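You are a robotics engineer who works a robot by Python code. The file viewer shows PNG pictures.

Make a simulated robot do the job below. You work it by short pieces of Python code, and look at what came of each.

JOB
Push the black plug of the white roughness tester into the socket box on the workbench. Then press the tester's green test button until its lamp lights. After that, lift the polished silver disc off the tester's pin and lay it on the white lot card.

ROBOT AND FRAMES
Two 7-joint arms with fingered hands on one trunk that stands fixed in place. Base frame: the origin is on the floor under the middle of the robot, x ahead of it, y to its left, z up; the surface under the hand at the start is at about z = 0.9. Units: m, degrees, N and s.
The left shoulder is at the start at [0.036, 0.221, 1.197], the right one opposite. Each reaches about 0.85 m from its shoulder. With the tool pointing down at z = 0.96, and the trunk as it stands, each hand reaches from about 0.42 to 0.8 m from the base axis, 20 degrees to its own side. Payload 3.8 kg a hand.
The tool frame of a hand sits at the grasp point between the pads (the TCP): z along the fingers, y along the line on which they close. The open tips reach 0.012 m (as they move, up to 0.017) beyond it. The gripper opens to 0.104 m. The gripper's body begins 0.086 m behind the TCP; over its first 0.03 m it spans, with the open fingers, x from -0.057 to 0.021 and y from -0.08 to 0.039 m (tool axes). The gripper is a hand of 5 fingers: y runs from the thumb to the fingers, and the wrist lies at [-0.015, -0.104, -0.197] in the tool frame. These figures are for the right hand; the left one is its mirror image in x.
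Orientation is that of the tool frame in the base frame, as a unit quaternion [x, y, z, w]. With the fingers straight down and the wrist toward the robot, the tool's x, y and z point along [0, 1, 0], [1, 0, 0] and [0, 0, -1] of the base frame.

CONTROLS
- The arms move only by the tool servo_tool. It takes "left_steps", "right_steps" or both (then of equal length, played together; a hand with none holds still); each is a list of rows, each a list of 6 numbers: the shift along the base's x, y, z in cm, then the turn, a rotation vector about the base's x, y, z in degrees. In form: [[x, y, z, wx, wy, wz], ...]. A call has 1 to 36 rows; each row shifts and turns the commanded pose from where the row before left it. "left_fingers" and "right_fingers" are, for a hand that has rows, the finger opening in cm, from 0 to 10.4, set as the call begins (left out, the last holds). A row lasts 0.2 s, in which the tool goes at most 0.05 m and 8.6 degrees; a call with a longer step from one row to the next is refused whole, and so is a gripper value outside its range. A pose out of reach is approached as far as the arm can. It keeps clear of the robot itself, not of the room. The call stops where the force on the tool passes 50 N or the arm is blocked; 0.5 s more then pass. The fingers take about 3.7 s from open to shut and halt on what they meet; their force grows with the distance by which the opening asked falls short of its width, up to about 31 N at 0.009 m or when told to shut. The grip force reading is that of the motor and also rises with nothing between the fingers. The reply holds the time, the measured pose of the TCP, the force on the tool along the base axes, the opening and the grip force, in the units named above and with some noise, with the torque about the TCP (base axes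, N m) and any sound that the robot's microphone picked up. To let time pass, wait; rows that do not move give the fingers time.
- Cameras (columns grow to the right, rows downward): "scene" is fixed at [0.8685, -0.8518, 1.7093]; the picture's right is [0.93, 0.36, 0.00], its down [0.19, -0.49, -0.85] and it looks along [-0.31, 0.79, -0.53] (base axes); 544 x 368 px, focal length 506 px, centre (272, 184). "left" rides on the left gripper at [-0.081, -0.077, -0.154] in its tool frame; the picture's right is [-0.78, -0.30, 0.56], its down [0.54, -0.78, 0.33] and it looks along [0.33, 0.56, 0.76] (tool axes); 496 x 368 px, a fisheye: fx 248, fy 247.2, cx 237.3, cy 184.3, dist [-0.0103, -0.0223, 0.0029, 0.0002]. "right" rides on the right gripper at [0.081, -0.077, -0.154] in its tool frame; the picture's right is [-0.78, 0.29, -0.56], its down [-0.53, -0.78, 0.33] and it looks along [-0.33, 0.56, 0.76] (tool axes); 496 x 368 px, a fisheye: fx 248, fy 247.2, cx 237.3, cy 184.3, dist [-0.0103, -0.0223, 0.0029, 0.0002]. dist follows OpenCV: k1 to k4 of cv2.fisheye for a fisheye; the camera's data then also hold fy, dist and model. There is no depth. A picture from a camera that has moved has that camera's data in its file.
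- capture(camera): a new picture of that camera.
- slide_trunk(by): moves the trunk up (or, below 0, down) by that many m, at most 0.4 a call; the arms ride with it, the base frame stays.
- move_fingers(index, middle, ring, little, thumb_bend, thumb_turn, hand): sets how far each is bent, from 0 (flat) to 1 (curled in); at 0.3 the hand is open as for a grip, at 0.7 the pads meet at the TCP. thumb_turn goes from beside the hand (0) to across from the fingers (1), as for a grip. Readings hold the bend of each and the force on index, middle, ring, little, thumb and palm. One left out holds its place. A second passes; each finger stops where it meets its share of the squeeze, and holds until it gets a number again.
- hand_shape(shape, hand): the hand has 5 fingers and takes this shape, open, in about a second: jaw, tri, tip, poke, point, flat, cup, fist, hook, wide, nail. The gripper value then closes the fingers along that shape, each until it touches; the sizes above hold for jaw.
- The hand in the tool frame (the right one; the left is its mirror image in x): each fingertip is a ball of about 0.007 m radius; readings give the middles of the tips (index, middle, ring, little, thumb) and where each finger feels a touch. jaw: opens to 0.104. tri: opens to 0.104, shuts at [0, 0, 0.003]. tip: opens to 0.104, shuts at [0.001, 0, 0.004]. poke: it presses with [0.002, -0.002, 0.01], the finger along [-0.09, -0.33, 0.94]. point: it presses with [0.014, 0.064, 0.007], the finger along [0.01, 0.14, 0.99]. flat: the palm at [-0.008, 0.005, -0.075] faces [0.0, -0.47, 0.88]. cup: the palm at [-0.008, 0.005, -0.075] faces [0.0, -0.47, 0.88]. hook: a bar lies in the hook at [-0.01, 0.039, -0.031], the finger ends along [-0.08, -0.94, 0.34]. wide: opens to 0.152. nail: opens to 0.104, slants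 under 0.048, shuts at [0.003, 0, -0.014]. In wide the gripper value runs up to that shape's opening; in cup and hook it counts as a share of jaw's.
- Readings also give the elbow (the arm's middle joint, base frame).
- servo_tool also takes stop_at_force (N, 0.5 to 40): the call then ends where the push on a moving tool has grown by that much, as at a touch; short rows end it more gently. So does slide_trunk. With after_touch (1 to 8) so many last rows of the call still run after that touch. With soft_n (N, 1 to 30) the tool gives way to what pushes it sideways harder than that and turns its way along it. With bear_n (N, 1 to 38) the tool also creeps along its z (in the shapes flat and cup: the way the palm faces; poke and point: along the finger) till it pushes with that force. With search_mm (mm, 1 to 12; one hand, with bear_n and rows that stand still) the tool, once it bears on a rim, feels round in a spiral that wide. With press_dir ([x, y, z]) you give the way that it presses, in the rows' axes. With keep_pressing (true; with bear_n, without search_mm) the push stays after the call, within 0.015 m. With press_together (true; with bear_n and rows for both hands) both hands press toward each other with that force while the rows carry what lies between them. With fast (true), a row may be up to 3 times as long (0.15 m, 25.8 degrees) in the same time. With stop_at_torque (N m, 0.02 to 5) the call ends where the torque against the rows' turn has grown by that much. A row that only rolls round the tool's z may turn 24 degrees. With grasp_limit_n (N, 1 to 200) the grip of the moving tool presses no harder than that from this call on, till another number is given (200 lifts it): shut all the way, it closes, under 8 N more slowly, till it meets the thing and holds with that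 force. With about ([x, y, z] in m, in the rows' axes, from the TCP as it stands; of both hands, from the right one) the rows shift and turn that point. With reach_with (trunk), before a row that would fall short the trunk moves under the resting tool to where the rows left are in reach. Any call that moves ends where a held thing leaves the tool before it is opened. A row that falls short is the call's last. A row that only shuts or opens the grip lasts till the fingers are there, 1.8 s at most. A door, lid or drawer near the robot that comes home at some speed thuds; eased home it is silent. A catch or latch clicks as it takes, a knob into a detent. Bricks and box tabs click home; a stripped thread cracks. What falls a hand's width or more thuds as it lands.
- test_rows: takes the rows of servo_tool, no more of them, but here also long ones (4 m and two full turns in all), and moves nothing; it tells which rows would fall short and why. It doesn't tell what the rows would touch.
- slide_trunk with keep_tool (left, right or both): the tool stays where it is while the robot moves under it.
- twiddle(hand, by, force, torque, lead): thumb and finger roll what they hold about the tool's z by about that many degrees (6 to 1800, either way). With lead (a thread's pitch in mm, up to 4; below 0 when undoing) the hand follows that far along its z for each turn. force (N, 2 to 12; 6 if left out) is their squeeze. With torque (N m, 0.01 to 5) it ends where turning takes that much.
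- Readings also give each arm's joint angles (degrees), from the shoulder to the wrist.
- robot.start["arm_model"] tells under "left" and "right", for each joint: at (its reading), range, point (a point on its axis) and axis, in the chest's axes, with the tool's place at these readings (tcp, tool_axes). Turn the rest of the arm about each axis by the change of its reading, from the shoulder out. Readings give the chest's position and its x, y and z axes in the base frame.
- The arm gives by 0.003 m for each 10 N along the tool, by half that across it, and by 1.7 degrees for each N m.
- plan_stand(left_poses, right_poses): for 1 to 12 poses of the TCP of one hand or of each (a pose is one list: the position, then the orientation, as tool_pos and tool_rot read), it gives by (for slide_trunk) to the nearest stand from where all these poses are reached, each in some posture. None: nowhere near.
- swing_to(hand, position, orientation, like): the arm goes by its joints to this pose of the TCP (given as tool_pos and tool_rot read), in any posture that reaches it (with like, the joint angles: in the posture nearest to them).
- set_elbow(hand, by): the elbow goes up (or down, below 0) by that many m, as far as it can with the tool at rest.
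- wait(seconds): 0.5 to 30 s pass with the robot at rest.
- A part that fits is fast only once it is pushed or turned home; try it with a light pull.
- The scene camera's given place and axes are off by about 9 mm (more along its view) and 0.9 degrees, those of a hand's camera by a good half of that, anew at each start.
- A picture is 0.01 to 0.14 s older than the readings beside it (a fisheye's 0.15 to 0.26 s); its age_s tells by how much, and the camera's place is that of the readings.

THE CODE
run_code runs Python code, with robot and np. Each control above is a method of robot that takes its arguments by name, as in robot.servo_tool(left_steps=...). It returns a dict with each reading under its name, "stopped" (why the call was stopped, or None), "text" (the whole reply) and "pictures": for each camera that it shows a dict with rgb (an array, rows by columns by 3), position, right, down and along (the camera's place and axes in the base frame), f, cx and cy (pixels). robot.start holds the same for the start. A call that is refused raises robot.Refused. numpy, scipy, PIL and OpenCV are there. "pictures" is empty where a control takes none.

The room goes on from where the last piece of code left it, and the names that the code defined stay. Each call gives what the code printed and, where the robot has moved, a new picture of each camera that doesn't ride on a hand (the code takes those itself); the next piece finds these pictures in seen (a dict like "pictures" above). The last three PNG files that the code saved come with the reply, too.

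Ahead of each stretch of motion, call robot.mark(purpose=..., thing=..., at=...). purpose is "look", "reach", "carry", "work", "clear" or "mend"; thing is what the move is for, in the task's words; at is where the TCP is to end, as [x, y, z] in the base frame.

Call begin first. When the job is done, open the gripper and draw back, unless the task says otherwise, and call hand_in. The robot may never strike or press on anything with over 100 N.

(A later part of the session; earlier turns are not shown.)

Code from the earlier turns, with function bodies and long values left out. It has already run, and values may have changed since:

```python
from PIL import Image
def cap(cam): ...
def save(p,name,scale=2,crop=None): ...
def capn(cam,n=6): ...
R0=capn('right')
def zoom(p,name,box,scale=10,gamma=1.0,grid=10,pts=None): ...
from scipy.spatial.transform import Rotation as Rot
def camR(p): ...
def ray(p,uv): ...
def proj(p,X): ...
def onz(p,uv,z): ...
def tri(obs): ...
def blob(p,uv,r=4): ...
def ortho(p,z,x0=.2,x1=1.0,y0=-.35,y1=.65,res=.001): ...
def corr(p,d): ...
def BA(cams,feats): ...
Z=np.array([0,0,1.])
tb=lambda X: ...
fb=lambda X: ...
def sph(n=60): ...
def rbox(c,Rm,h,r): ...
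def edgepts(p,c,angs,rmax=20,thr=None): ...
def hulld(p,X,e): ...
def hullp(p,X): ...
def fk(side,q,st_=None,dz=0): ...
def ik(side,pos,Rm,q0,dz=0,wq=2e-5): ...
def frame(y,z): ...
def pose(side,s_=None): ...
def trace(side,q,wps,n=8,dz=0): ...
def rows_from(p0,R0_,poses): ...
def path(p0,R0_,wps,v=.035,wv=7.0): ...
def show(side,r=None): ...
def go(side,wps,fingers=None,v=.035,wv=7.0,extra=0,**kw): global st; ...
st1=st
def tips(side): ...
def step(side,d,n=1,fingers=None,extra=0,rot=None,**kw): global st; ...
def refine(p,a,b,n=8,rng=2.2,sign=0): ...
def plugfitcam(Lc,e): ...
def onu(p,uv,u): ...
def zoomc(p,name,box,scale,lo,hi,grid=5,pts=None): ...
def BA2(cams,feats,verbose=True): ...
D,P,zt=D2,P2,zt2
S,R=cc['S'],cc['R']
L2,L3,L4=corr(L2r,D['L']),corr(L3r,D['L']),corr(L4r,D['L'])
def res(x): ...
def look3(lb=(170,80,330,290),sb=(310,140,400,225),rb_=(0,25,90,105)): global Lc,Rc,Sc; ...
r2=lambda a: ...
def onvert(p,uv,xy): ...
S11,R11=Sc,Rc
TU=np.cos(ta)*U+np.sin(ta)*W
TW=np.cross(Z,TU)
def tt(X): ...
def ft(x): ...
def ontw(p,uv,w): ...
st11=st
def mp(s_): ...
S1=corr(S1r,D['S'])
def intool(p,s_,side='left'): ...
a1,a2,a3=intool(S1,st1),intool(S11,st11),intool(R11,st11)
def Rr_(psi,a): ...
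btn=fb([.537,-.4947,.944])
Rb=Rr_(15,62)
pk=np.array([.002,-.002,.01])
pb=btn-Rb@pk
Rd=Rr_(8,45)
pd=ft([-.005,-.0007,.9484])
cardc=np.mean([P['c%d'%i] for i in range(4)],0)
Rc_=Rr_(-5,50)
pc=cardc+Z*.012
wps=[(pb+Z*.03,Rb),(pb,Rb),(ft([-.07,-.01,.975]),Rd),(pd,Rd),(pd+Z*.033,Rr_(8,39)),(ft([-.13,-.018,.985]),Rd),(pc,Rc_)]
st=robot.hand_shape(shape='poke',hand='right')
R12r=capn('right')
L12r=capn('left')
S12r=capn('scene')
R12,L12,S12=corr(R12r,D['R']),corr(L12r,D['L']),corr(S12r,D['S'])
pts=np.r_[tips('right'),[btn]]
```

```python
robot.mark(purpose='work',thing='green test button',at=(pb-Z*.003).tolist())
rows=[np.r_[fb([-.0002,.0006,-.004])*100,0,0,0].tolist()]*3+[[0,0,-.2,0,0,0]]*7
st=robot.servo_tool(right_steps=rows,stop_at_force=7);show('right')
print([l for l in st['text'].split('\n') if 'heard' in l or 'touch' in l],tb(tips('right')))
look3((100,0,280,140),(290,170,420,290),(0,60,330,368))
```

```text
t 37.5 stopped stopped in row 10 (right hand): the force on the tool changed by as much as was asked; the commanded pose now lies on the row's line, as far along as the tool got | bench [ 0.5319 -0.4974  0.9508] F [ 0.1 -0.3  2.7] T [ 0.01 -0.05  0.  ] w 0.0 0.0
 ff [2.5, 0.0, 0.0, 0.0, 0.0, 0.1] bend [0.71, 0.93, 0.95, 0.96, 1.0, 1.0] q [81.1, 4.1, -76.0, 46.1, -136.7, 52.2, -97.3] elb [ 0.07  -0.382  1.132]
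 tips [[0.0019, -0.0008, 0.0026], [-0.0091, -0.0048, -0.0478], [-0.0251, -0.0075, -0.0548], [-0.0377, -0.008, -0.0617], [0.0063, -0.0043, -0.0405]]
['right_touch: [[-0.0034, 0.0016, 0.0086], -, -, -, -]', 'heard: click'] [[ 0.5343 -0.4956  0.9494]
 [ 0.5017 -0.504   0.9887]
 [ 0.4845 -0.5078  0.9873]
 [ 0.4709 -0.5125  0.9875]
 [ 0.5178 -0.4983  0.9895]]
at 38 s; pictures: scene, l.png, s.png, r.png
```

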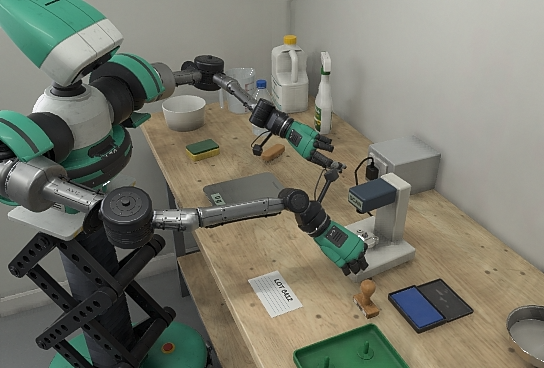

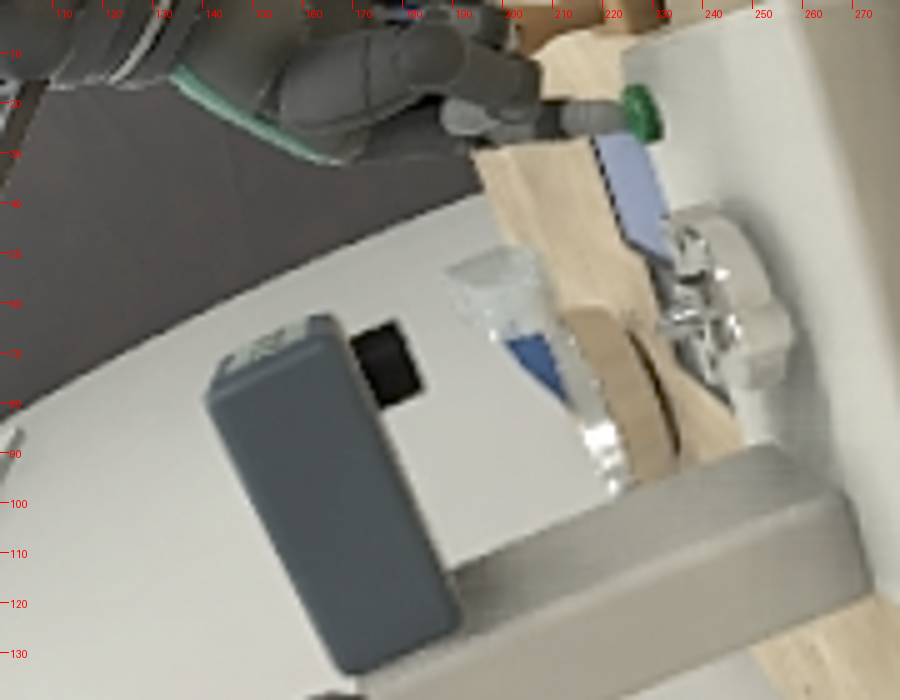

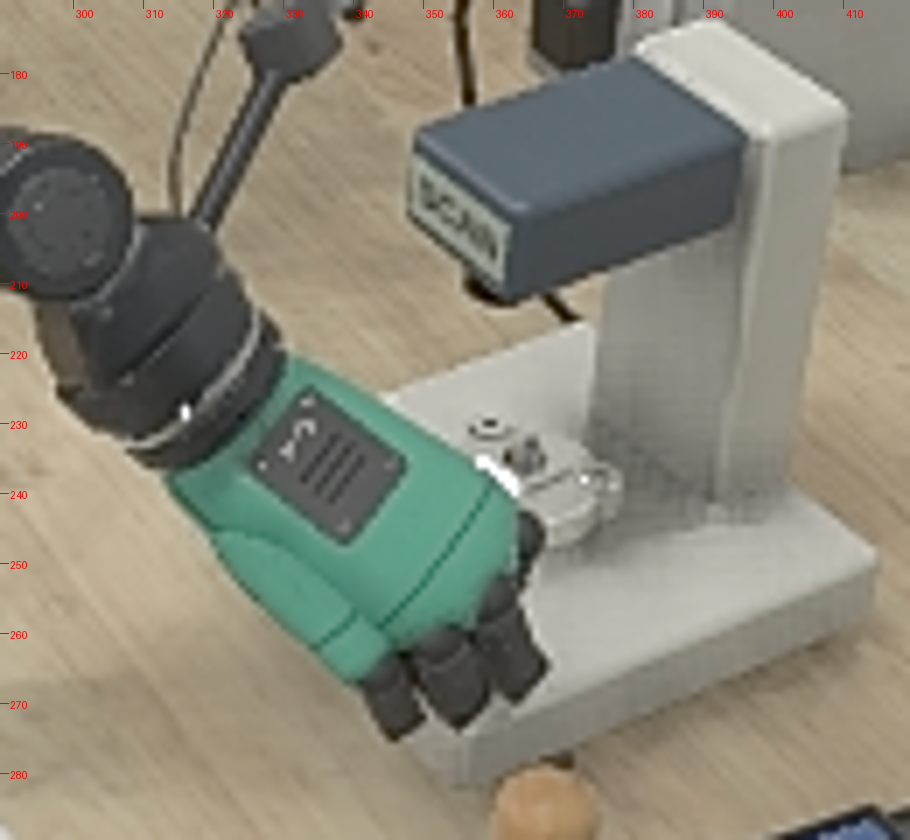

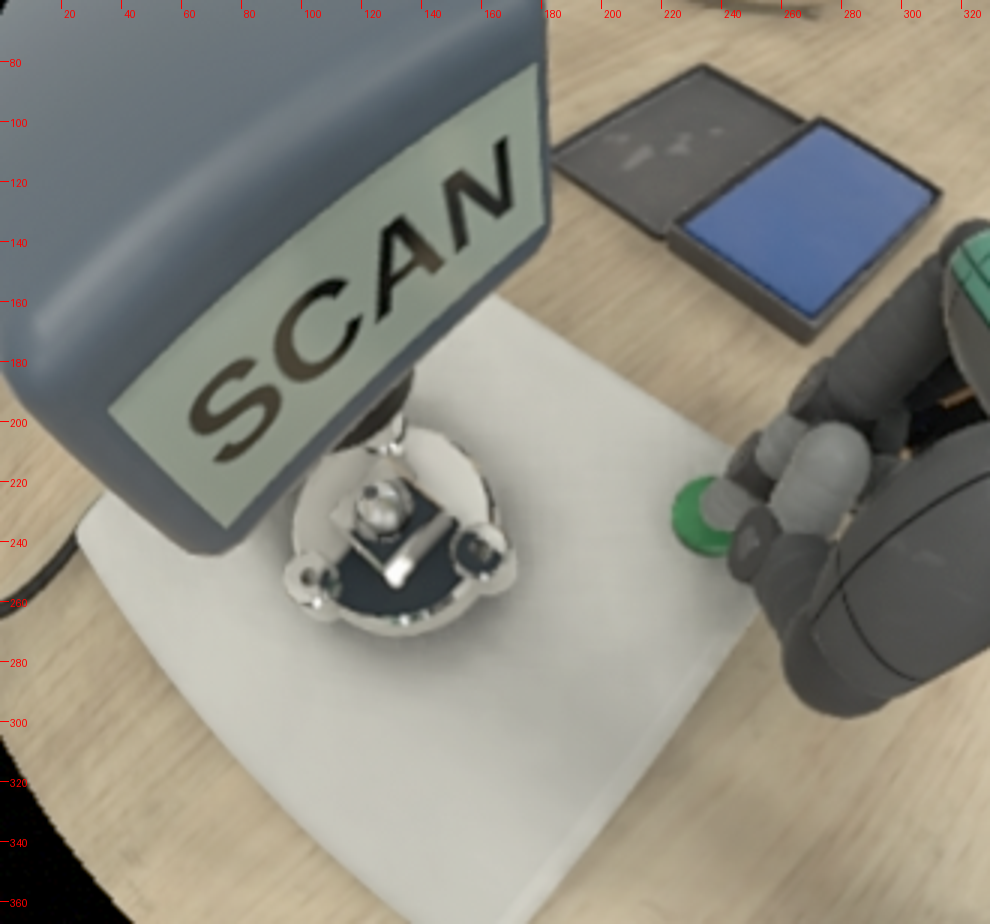

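```python
R13r=capn('right');L13r=capn('left');st13=st;S13=Sc
st=robot.wait(seconds=1.5);show('right')
print([l for l in st['text'].split('\n') if 'heard' in l or 'touch' in l or 'mean' in l])
look3((100,0,320,160),(290,160,430,290),(0,0,330,368))
```

```text
t 39.0 stopped None | bench [ 0.5322 -0.4972  0.9512] F [ 0.2 -0.2  4.2] T [-0.04 -0.03  0.03] w 0.0 0.0
 ff [4.3, 0.0, 0.1, 0.0, 0.0, 0.0] bend [0.71, 0.93, 0.95, 0.96, 1.0, 1.0] q [81.2, 4.2, -76.0, 46.2, -136.7, 52.2, -97.3] elb [ 0.073 -0.38   1.134]
 tips [[0.0015, 0.0012, 0.0049], [-0.0091, -0.0048, -0.0478], [-0.0251, -0.0075, -0.0548], [-0.0377, -0.008, -0.0617], [0.0066, -0.0029, -0.0414]]
['left_mean force: [0.07, -0.15, -0.18]', 'right_mean force: [-0.6, 0.24, 3.19]', 'right_touch: [[-0.0032, 0.004, 0.01], -, -, -, -]']
at 39 s; pictures: scene, l.png, s.png, r.png
```

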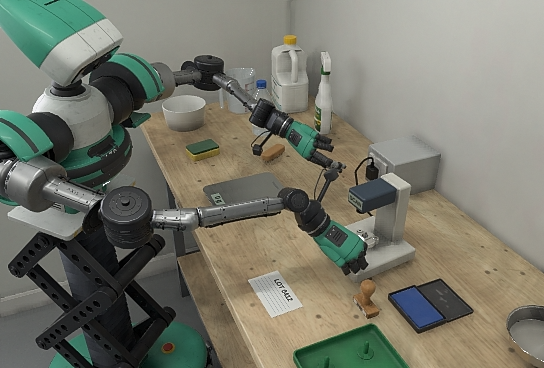

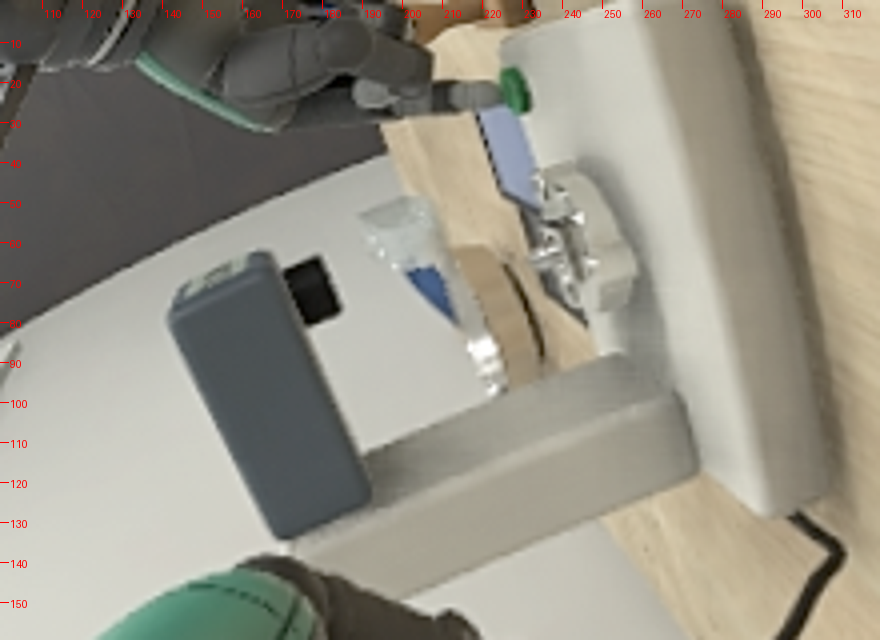

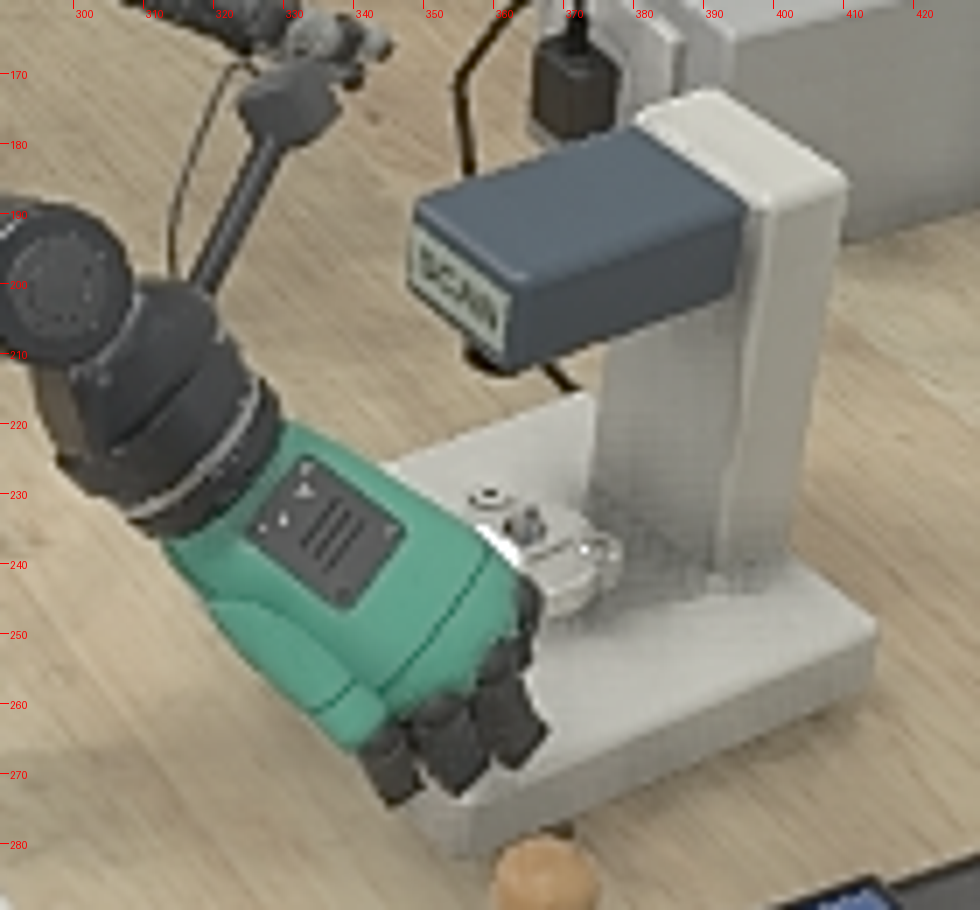

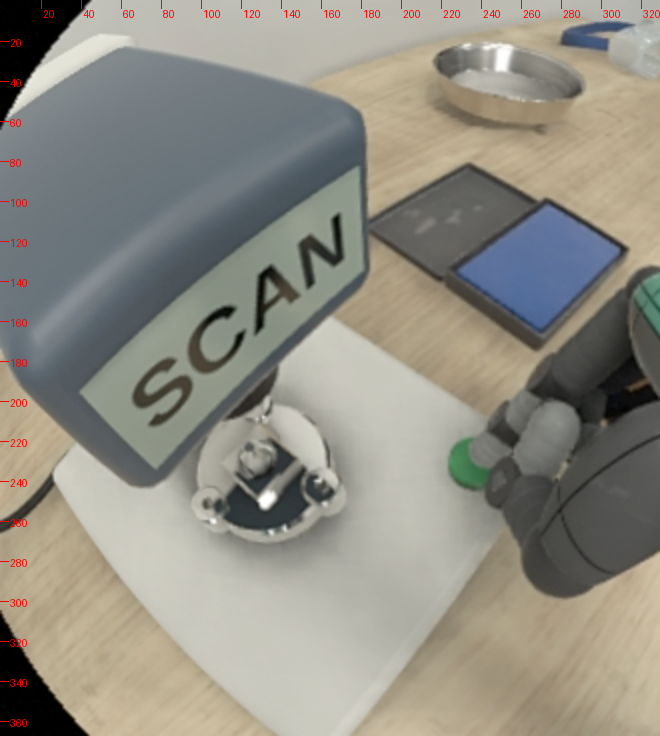

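```python
S14=corr(capn('scene',12),D['S'])
a_=S14['rgb'].astype(float);b_=S12['rgb'].astype(float)
rat=(a_+5)/(b_+5);m=np.median(rat,axis=(0,1));print(m)
q=dict(S14);q['rgb']=np.clip(128+(rat/m-1)*800,0,255).astype(np.uint8)
zoom(q,'d.png',(290,130,460,300),6,1,10)
zoom(L4,'l4.png',(70,0,120,40),20,.6,10)
zoom(Rc,'r.png',(85,175,180,280),10,1,10)
```

```text
[1. 1. 1.]
at 39 s; pictures: d.png, l4.png, r.png
```

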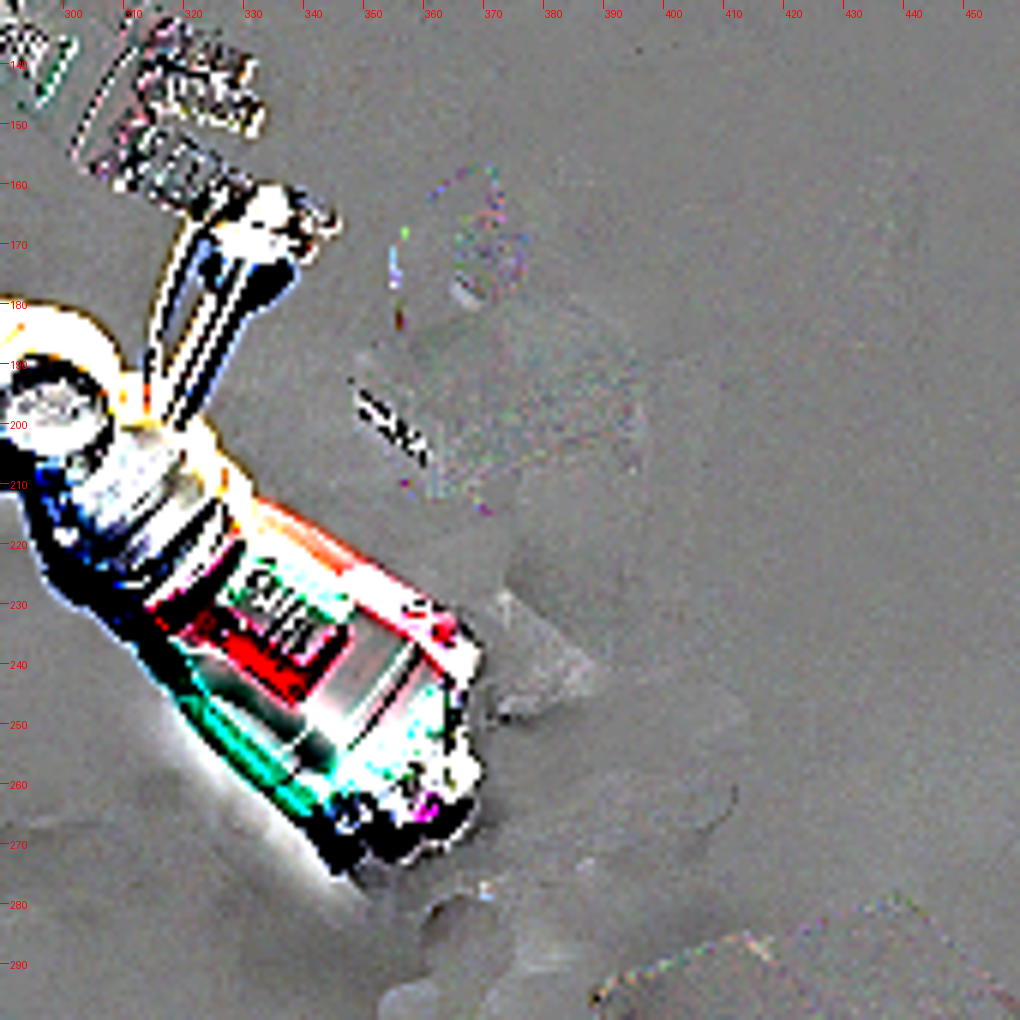

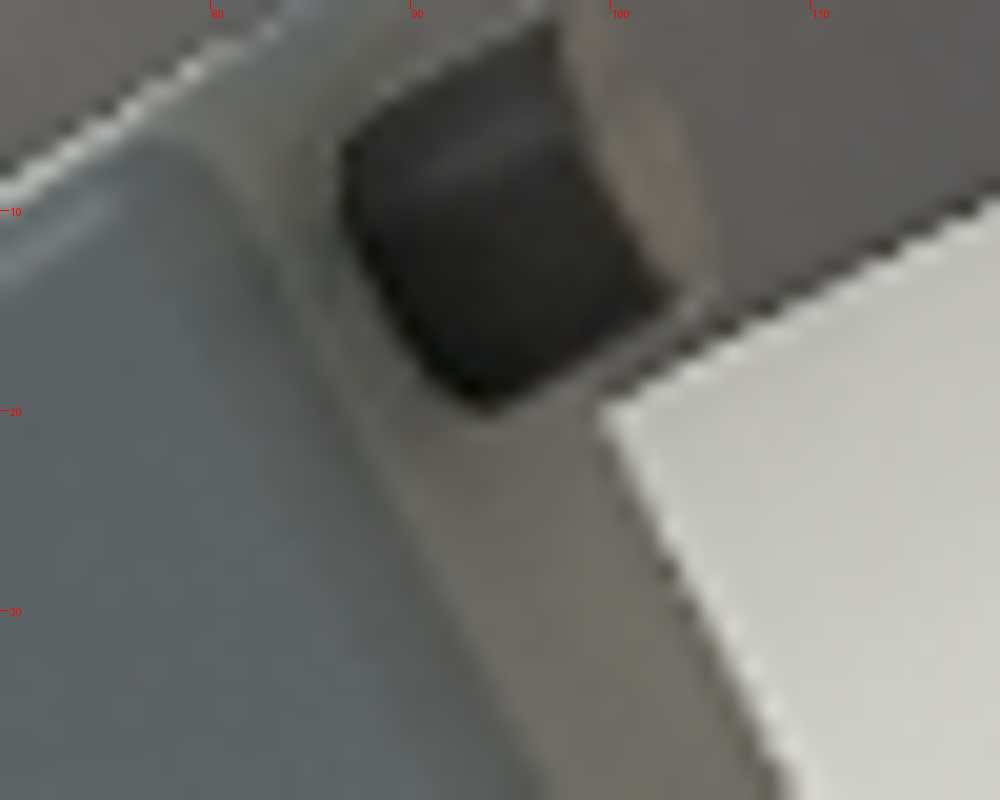

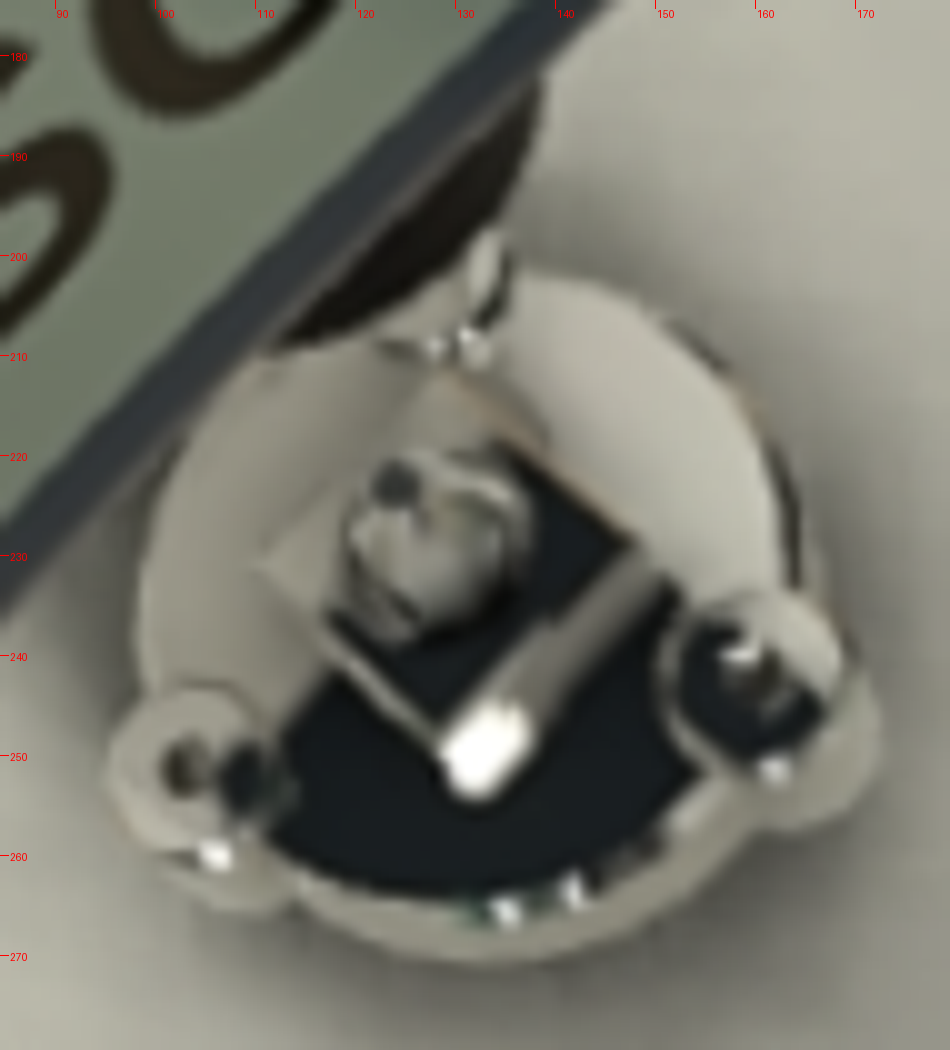

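```python
def btncol(p):
    a=p['rgb'].astype(float);return a[228:236,226:231].mean((0,1)).round(0),a[228:236,205:215].mean((0,1)).round(0)
print('before',R12['rgb'][235:243,225:231].astype(float).mean((0,1)).round(0),R12['rgb'][235:243,205:215].astype(float).mean((0,1)).round(0));print('pressed',btncol(R13r),btncol(Rc))
st=robot.wait(seconds=3);show('right')
print([l for l in st['text'].split('\n') if 'heard' in l or 'touch' in l or 'mean' in l])
look3((100,0,320,160),(290,160,430,290),(0,0,330,368));print(btncol(Rc))
```

```text
before [39. 97. 51.] [158. 158. 146.]
pressed (array([39., 92., 50.]), array([165., 164., 152.])) (array([ 43., 102.,  55.]), array([168., 167., 154.]))
t 42.0 stopped None | bench [ 0.5326 -0.4979  0.9497] F [0.6 0.5 2.7] T [-0.   -0.01  0.  ] w 0.0 0.0
 ff [2.4, 0.0, 0.0, 0.0, 0.0, 0.0] bend [0.71, 0.93, 0.95, 0.96, 1.0, 1.0] q [81.1, 4.2, -76.0, 46.1, -136.7, 52.1, -97.3] elb [ 0.073 -0.38   1.134]
 tips [[0.0031, -0.0016, 0.0026], [-0.0091, -0.0048, -0.0478], [-0.0251, -0.0075, -0.0548], [-0.0377, -0.008, -0.0617], [0.0057, -0.0033, -0.0411]]
['left_mean force: [-0.08, -0.05, -0.08]', 'right_mean force: [-0.02, 0.44, 3.74]', 'right_touch: [[-0.0032, 0.0013, 0.009], -, -, -, -]']
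(array([41., 98., 53.]), array([167., 166., 153.]))
at 42 s; pictures: scene, l.png, s.png, r.png
```

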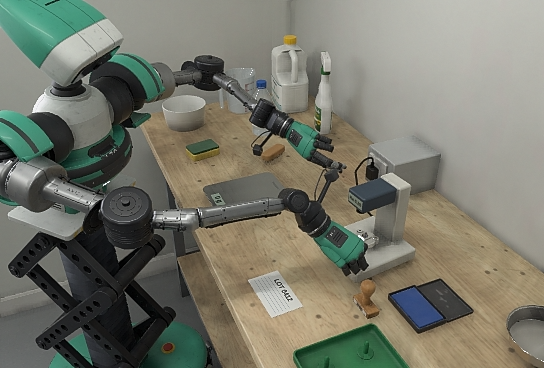

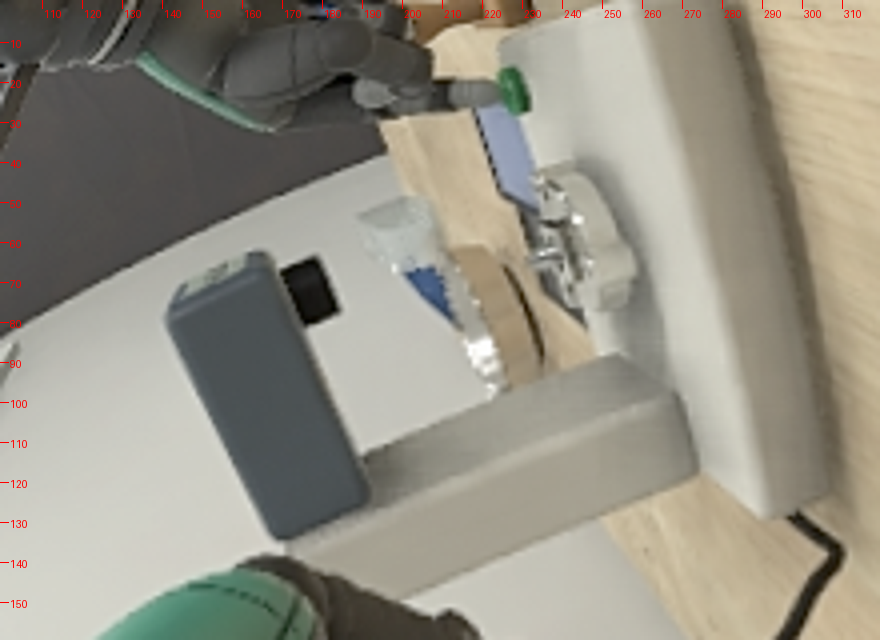

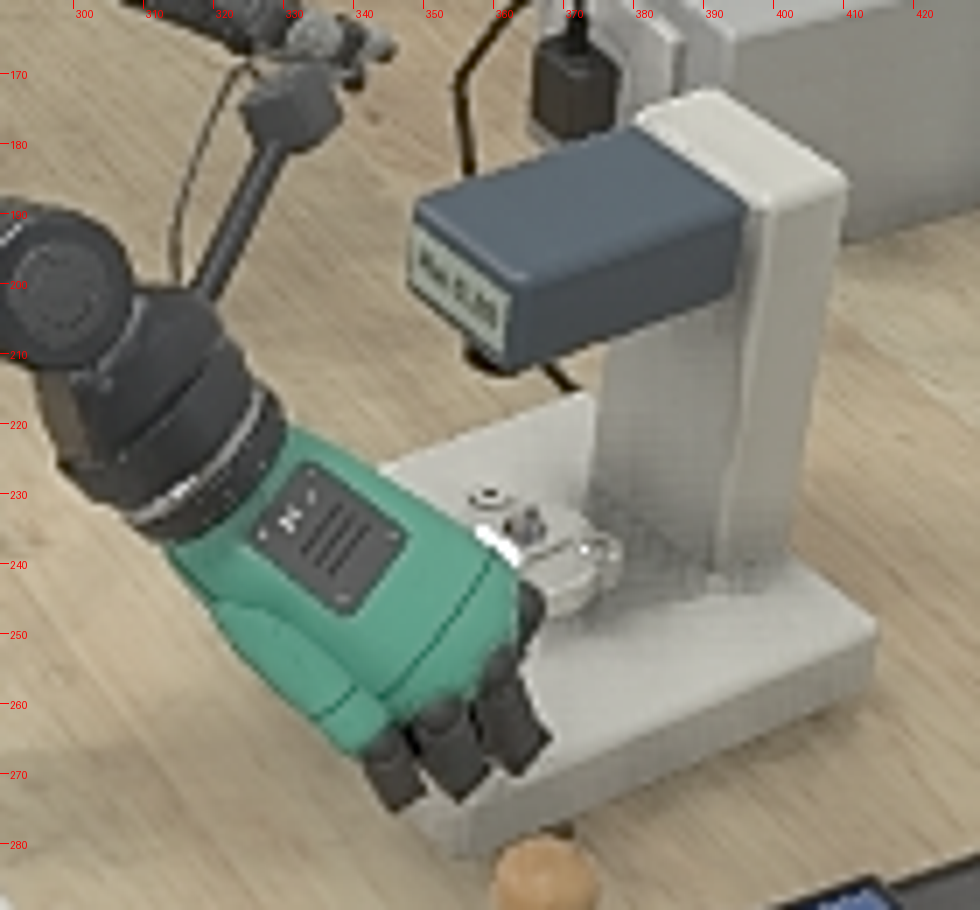

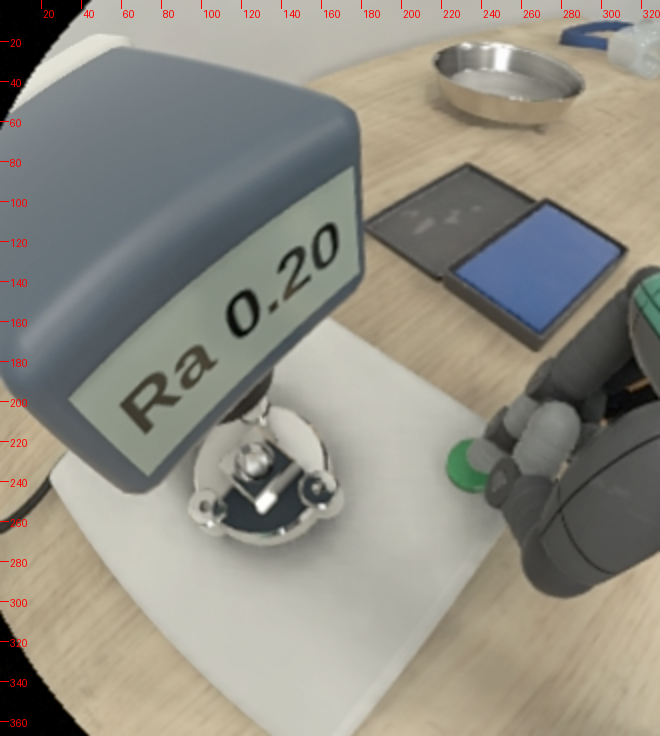

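```python
S15=corr(capn('scene',12),D['S']);R15r=capn('right',10);L15r=capn('left',10);st15=st
a_=S15['rgb'].astype(float);b_=S14['rgb'].astype(float)
q=dict(S14);q['rgb']=np.clip(128+(a_-b_)*5,0,255).astype(np.uint8)
zoom(q,'d.png',(290,130,460,300),6,1,10)
zoom(R15r,'r.png',(0,0,496,368),2,1,20)
zoom(L15r,'l.png',(0,0,496,368),2,1,20)
print(st['text'])
```

```text
clock: 42.0
left_tool_pos: [0.5867, 0.3165, 1.0448]
left_tool_rot: [0.808, 0.231, 0.513, -0.177]
left_ft_force: [0.0, 0.7, 0.5]
left_mean force: [-0.08, -0.05, -0.08]
left_wrist_torque: [0.0, 0.01, 0.03]
left_grip_width: 0.1029
left_grip_force: 0.1
left_shape: tri
left_bend: [0.32, 0.3, 0.95, 0.96, 0.3, 0.97]
left_finger forces: [0.0, 0.0, 0.1, 0.0, 0.1, 0.1]
left_fingertips: [[-0.0079, 0.0537, 0.0043], [0.0092, 0.0591, 0.0038], [0.0248, -0.0069, -0.0552], [0.0364, -0.0081, -0.062], [-0.0005, -0.0602, 0.002]]
left_joint angles: [62.0, 76.5, -63.2, 119.8, 22.4, -40.9, -11.3]
left_elbow: [0.1216, 0.4968, 1.1554]
right_tool_pos: [0.7282, 0.0347, 0.9497]
right_tool_rot: [0.809, 0.535, 0.202, -0.136]
right_ft_force: [0.1, 0.8, 2.7]
right_mean force: [-0.02, 0.44, 3.74]
right_wrist_torque: [0.01, -0.01, 0.0]
right_grip_width: 0.0
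right_grip_force: 0.0
right_shape: poke
right_bend: [0.71, 0.93, 0.95, 0.96, 1.0, 1.0]
right_finger forces: [2.4, 0.0, 0.0, 0.0, 0.0, 0.0]
right_fingertips: [[0.0031, -0.0016, 0.0026], [-0.0091, -0.0048, -0.0478], [-0.0251, -0.0075, -0.0548], [-0.0377, -0.008, -0.0617], [0.0057, -0.0033, -0.0411]]
right_touch: [[-0.0032, 0.0013, 0.009], -, -, -, -]
right_joint angles: [81.1, 4.2, -76.0, 46.1, -136.7, 52.1, -97.3]
right_elbow: [0.323, -0.2129, 1.1341]
trunk travel left (down, up): [-0.271, 0.185]
chest position: [-0.0035, -0.0, 1.1997]
chest axes: [[0.9958, -0.0001, -0.0913], [0.0001, 1.0, 0.0], [0.0913, 0.0, 0.9958]]
at 42 s; pictures: d.png, r.png, l.png
```

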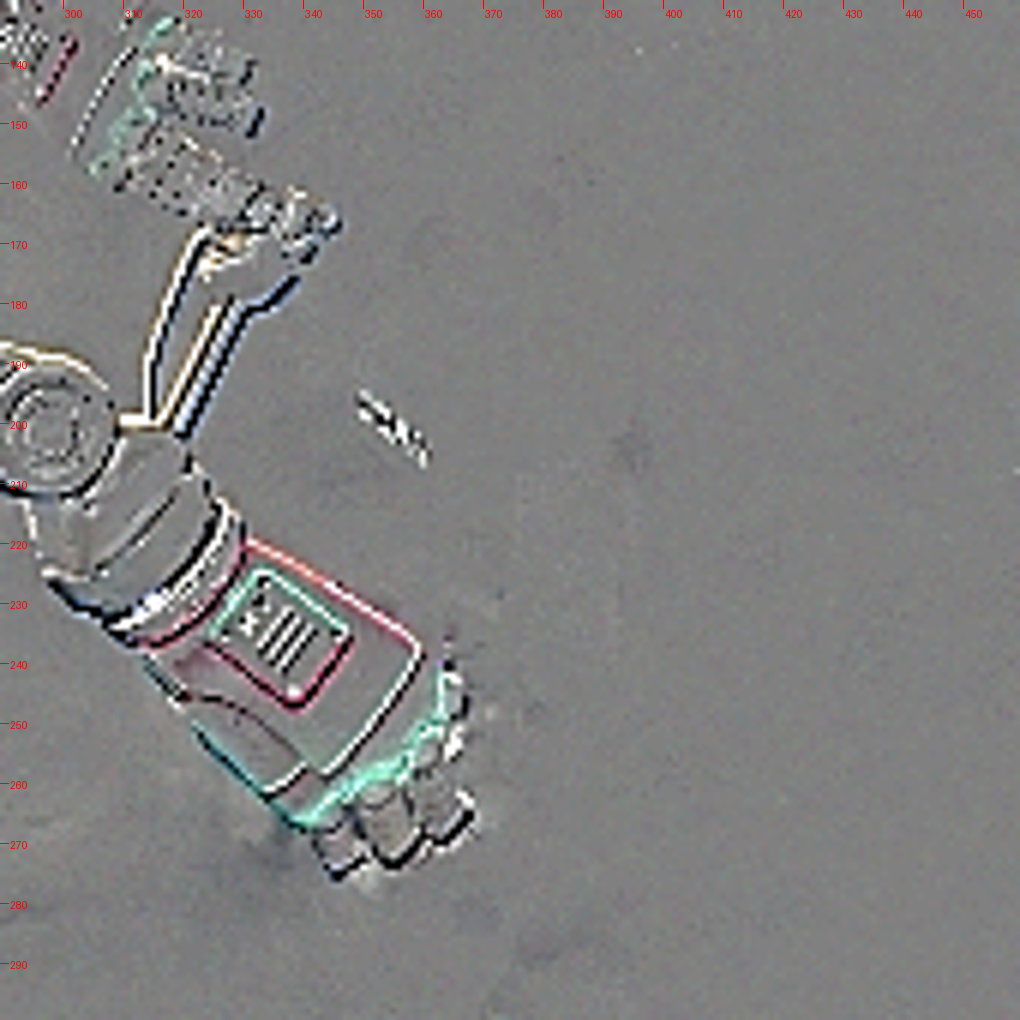

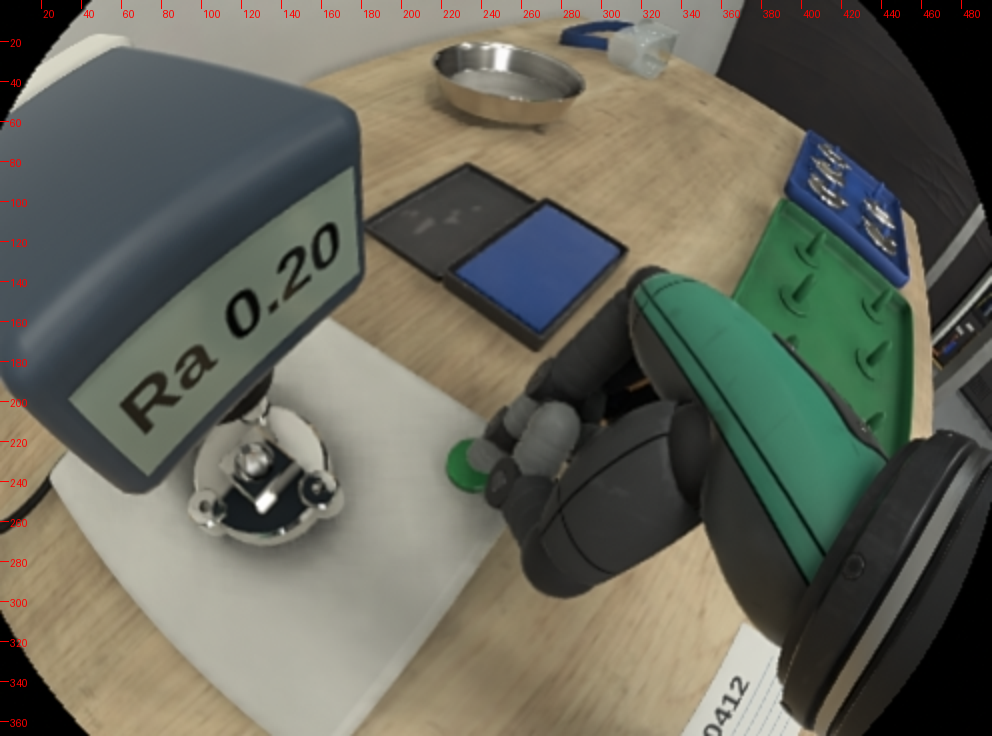

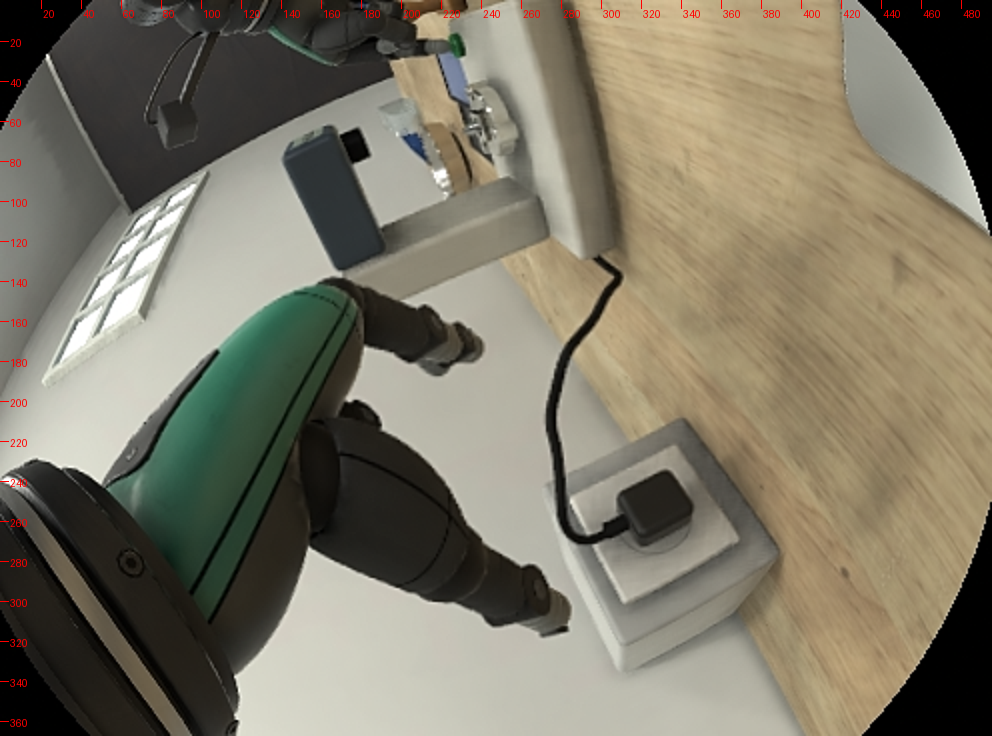

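```python
ims=[]
for p,b in ((R12r,(95,200,180,285)),(R13r,(88,193,173,278)),(R15r,(88,193,173,278))):
    ims.append(np.array(Image.fromarray(p['rgb']).crop(b).resize((595,595),Image.BICUBIC)))
Image.fromarray(np.hstack(ims)).save('r.png')
ims=[]
for p in (L12r,L13r,L15r):
    ims.append(np.array(Image.fromarray(p['rgb']).crop((160,30,270,90)).resize((880,480),Image.BICUBIC)))
Image.fromarray(np.vstack(ims)).save('l.png')
zoom(R15r,'r2.png',(85,175,180,280),10,1,10)
```

```text
at 42 s; pictures: r.png, l.png, r2.png
```

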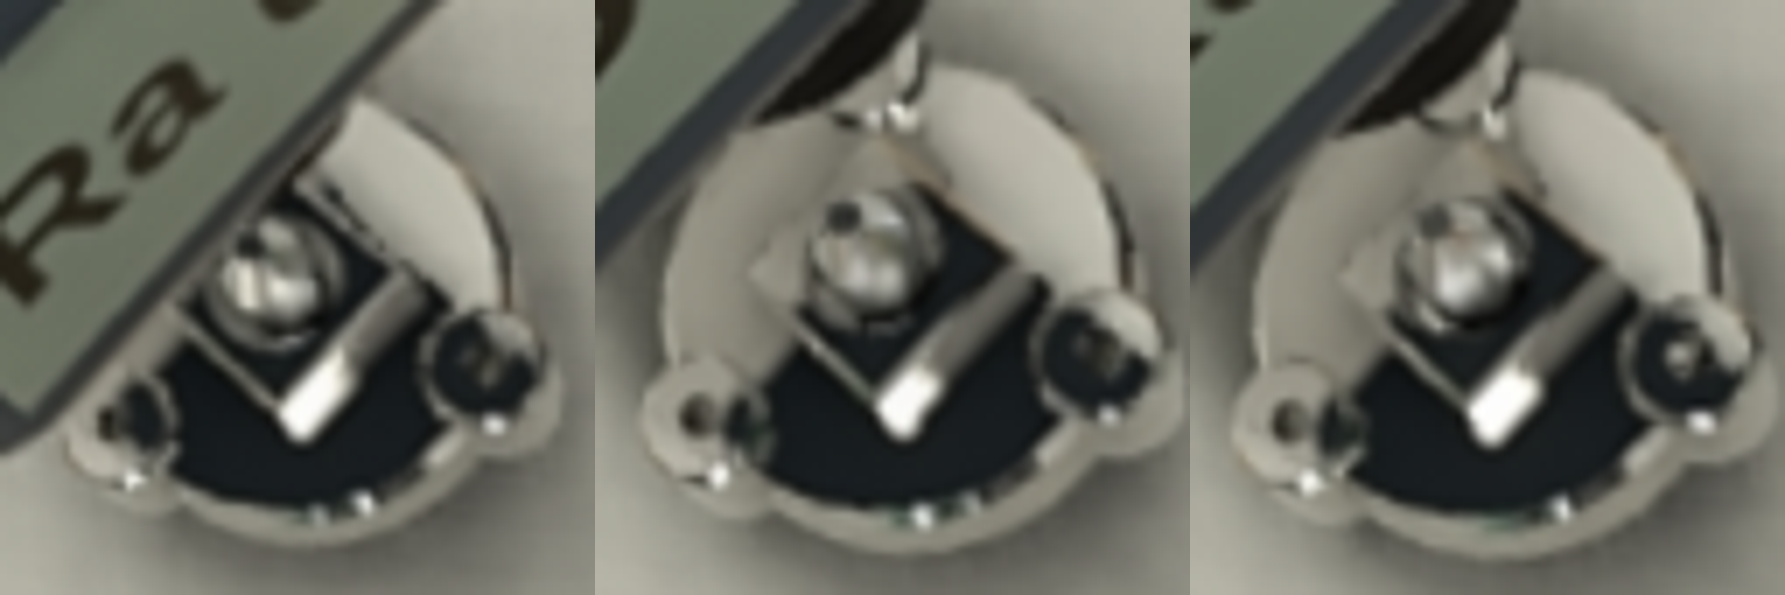

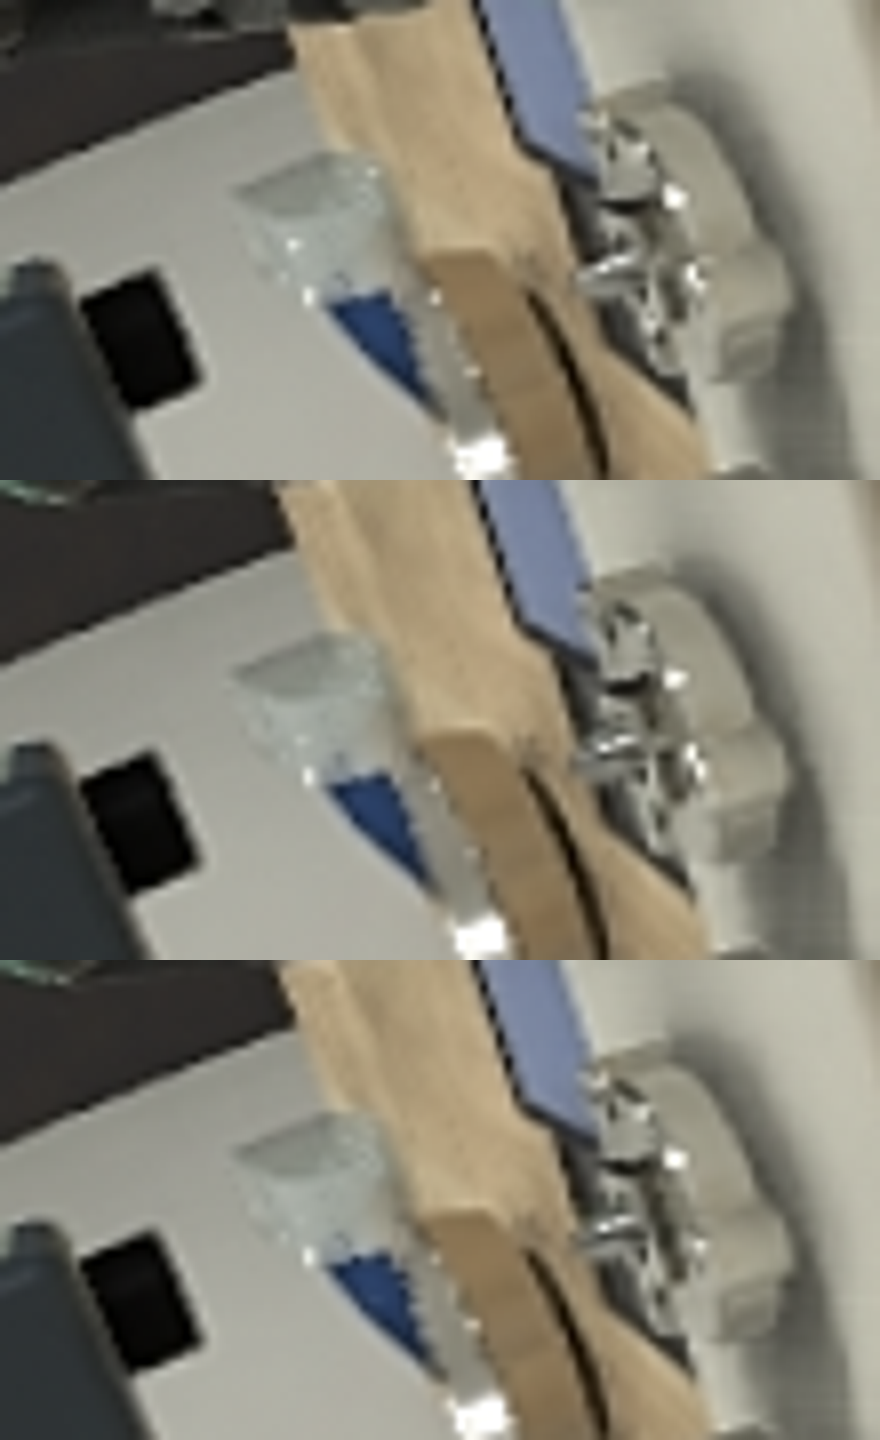

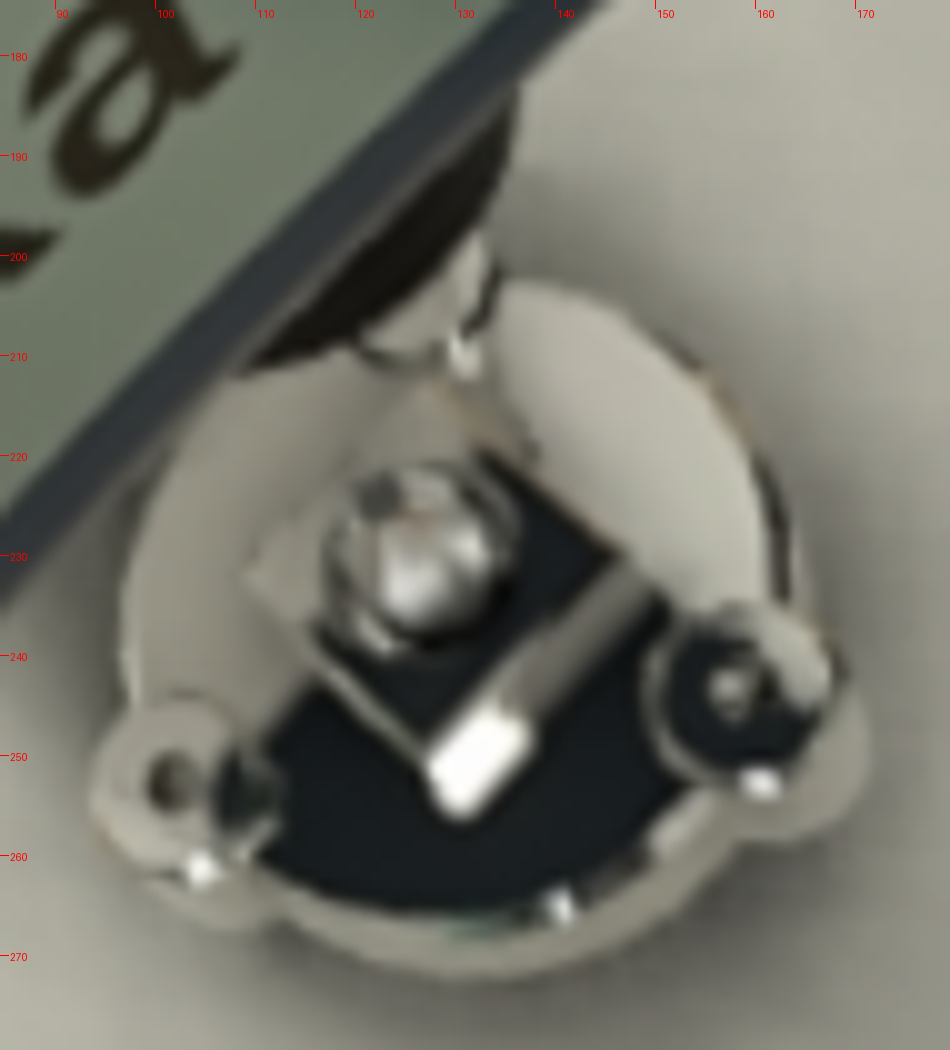

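```python
zoom(R15r,'r.png',(20,70,320,260),4,.9,10)
zoom(R12r,'r2.png',(20,80,320,290),4,.9,10)
zoom(R0,'r3.png',(155,60,300,190),7,.8,10,proj(R,pose('right',robot.start)[0]+np.array(robot.start['right_fingertips'])@pose('right',robot.start)[1].T))
```

```text
at 42 s; pictures: r.png, r2.png, r3.png
```

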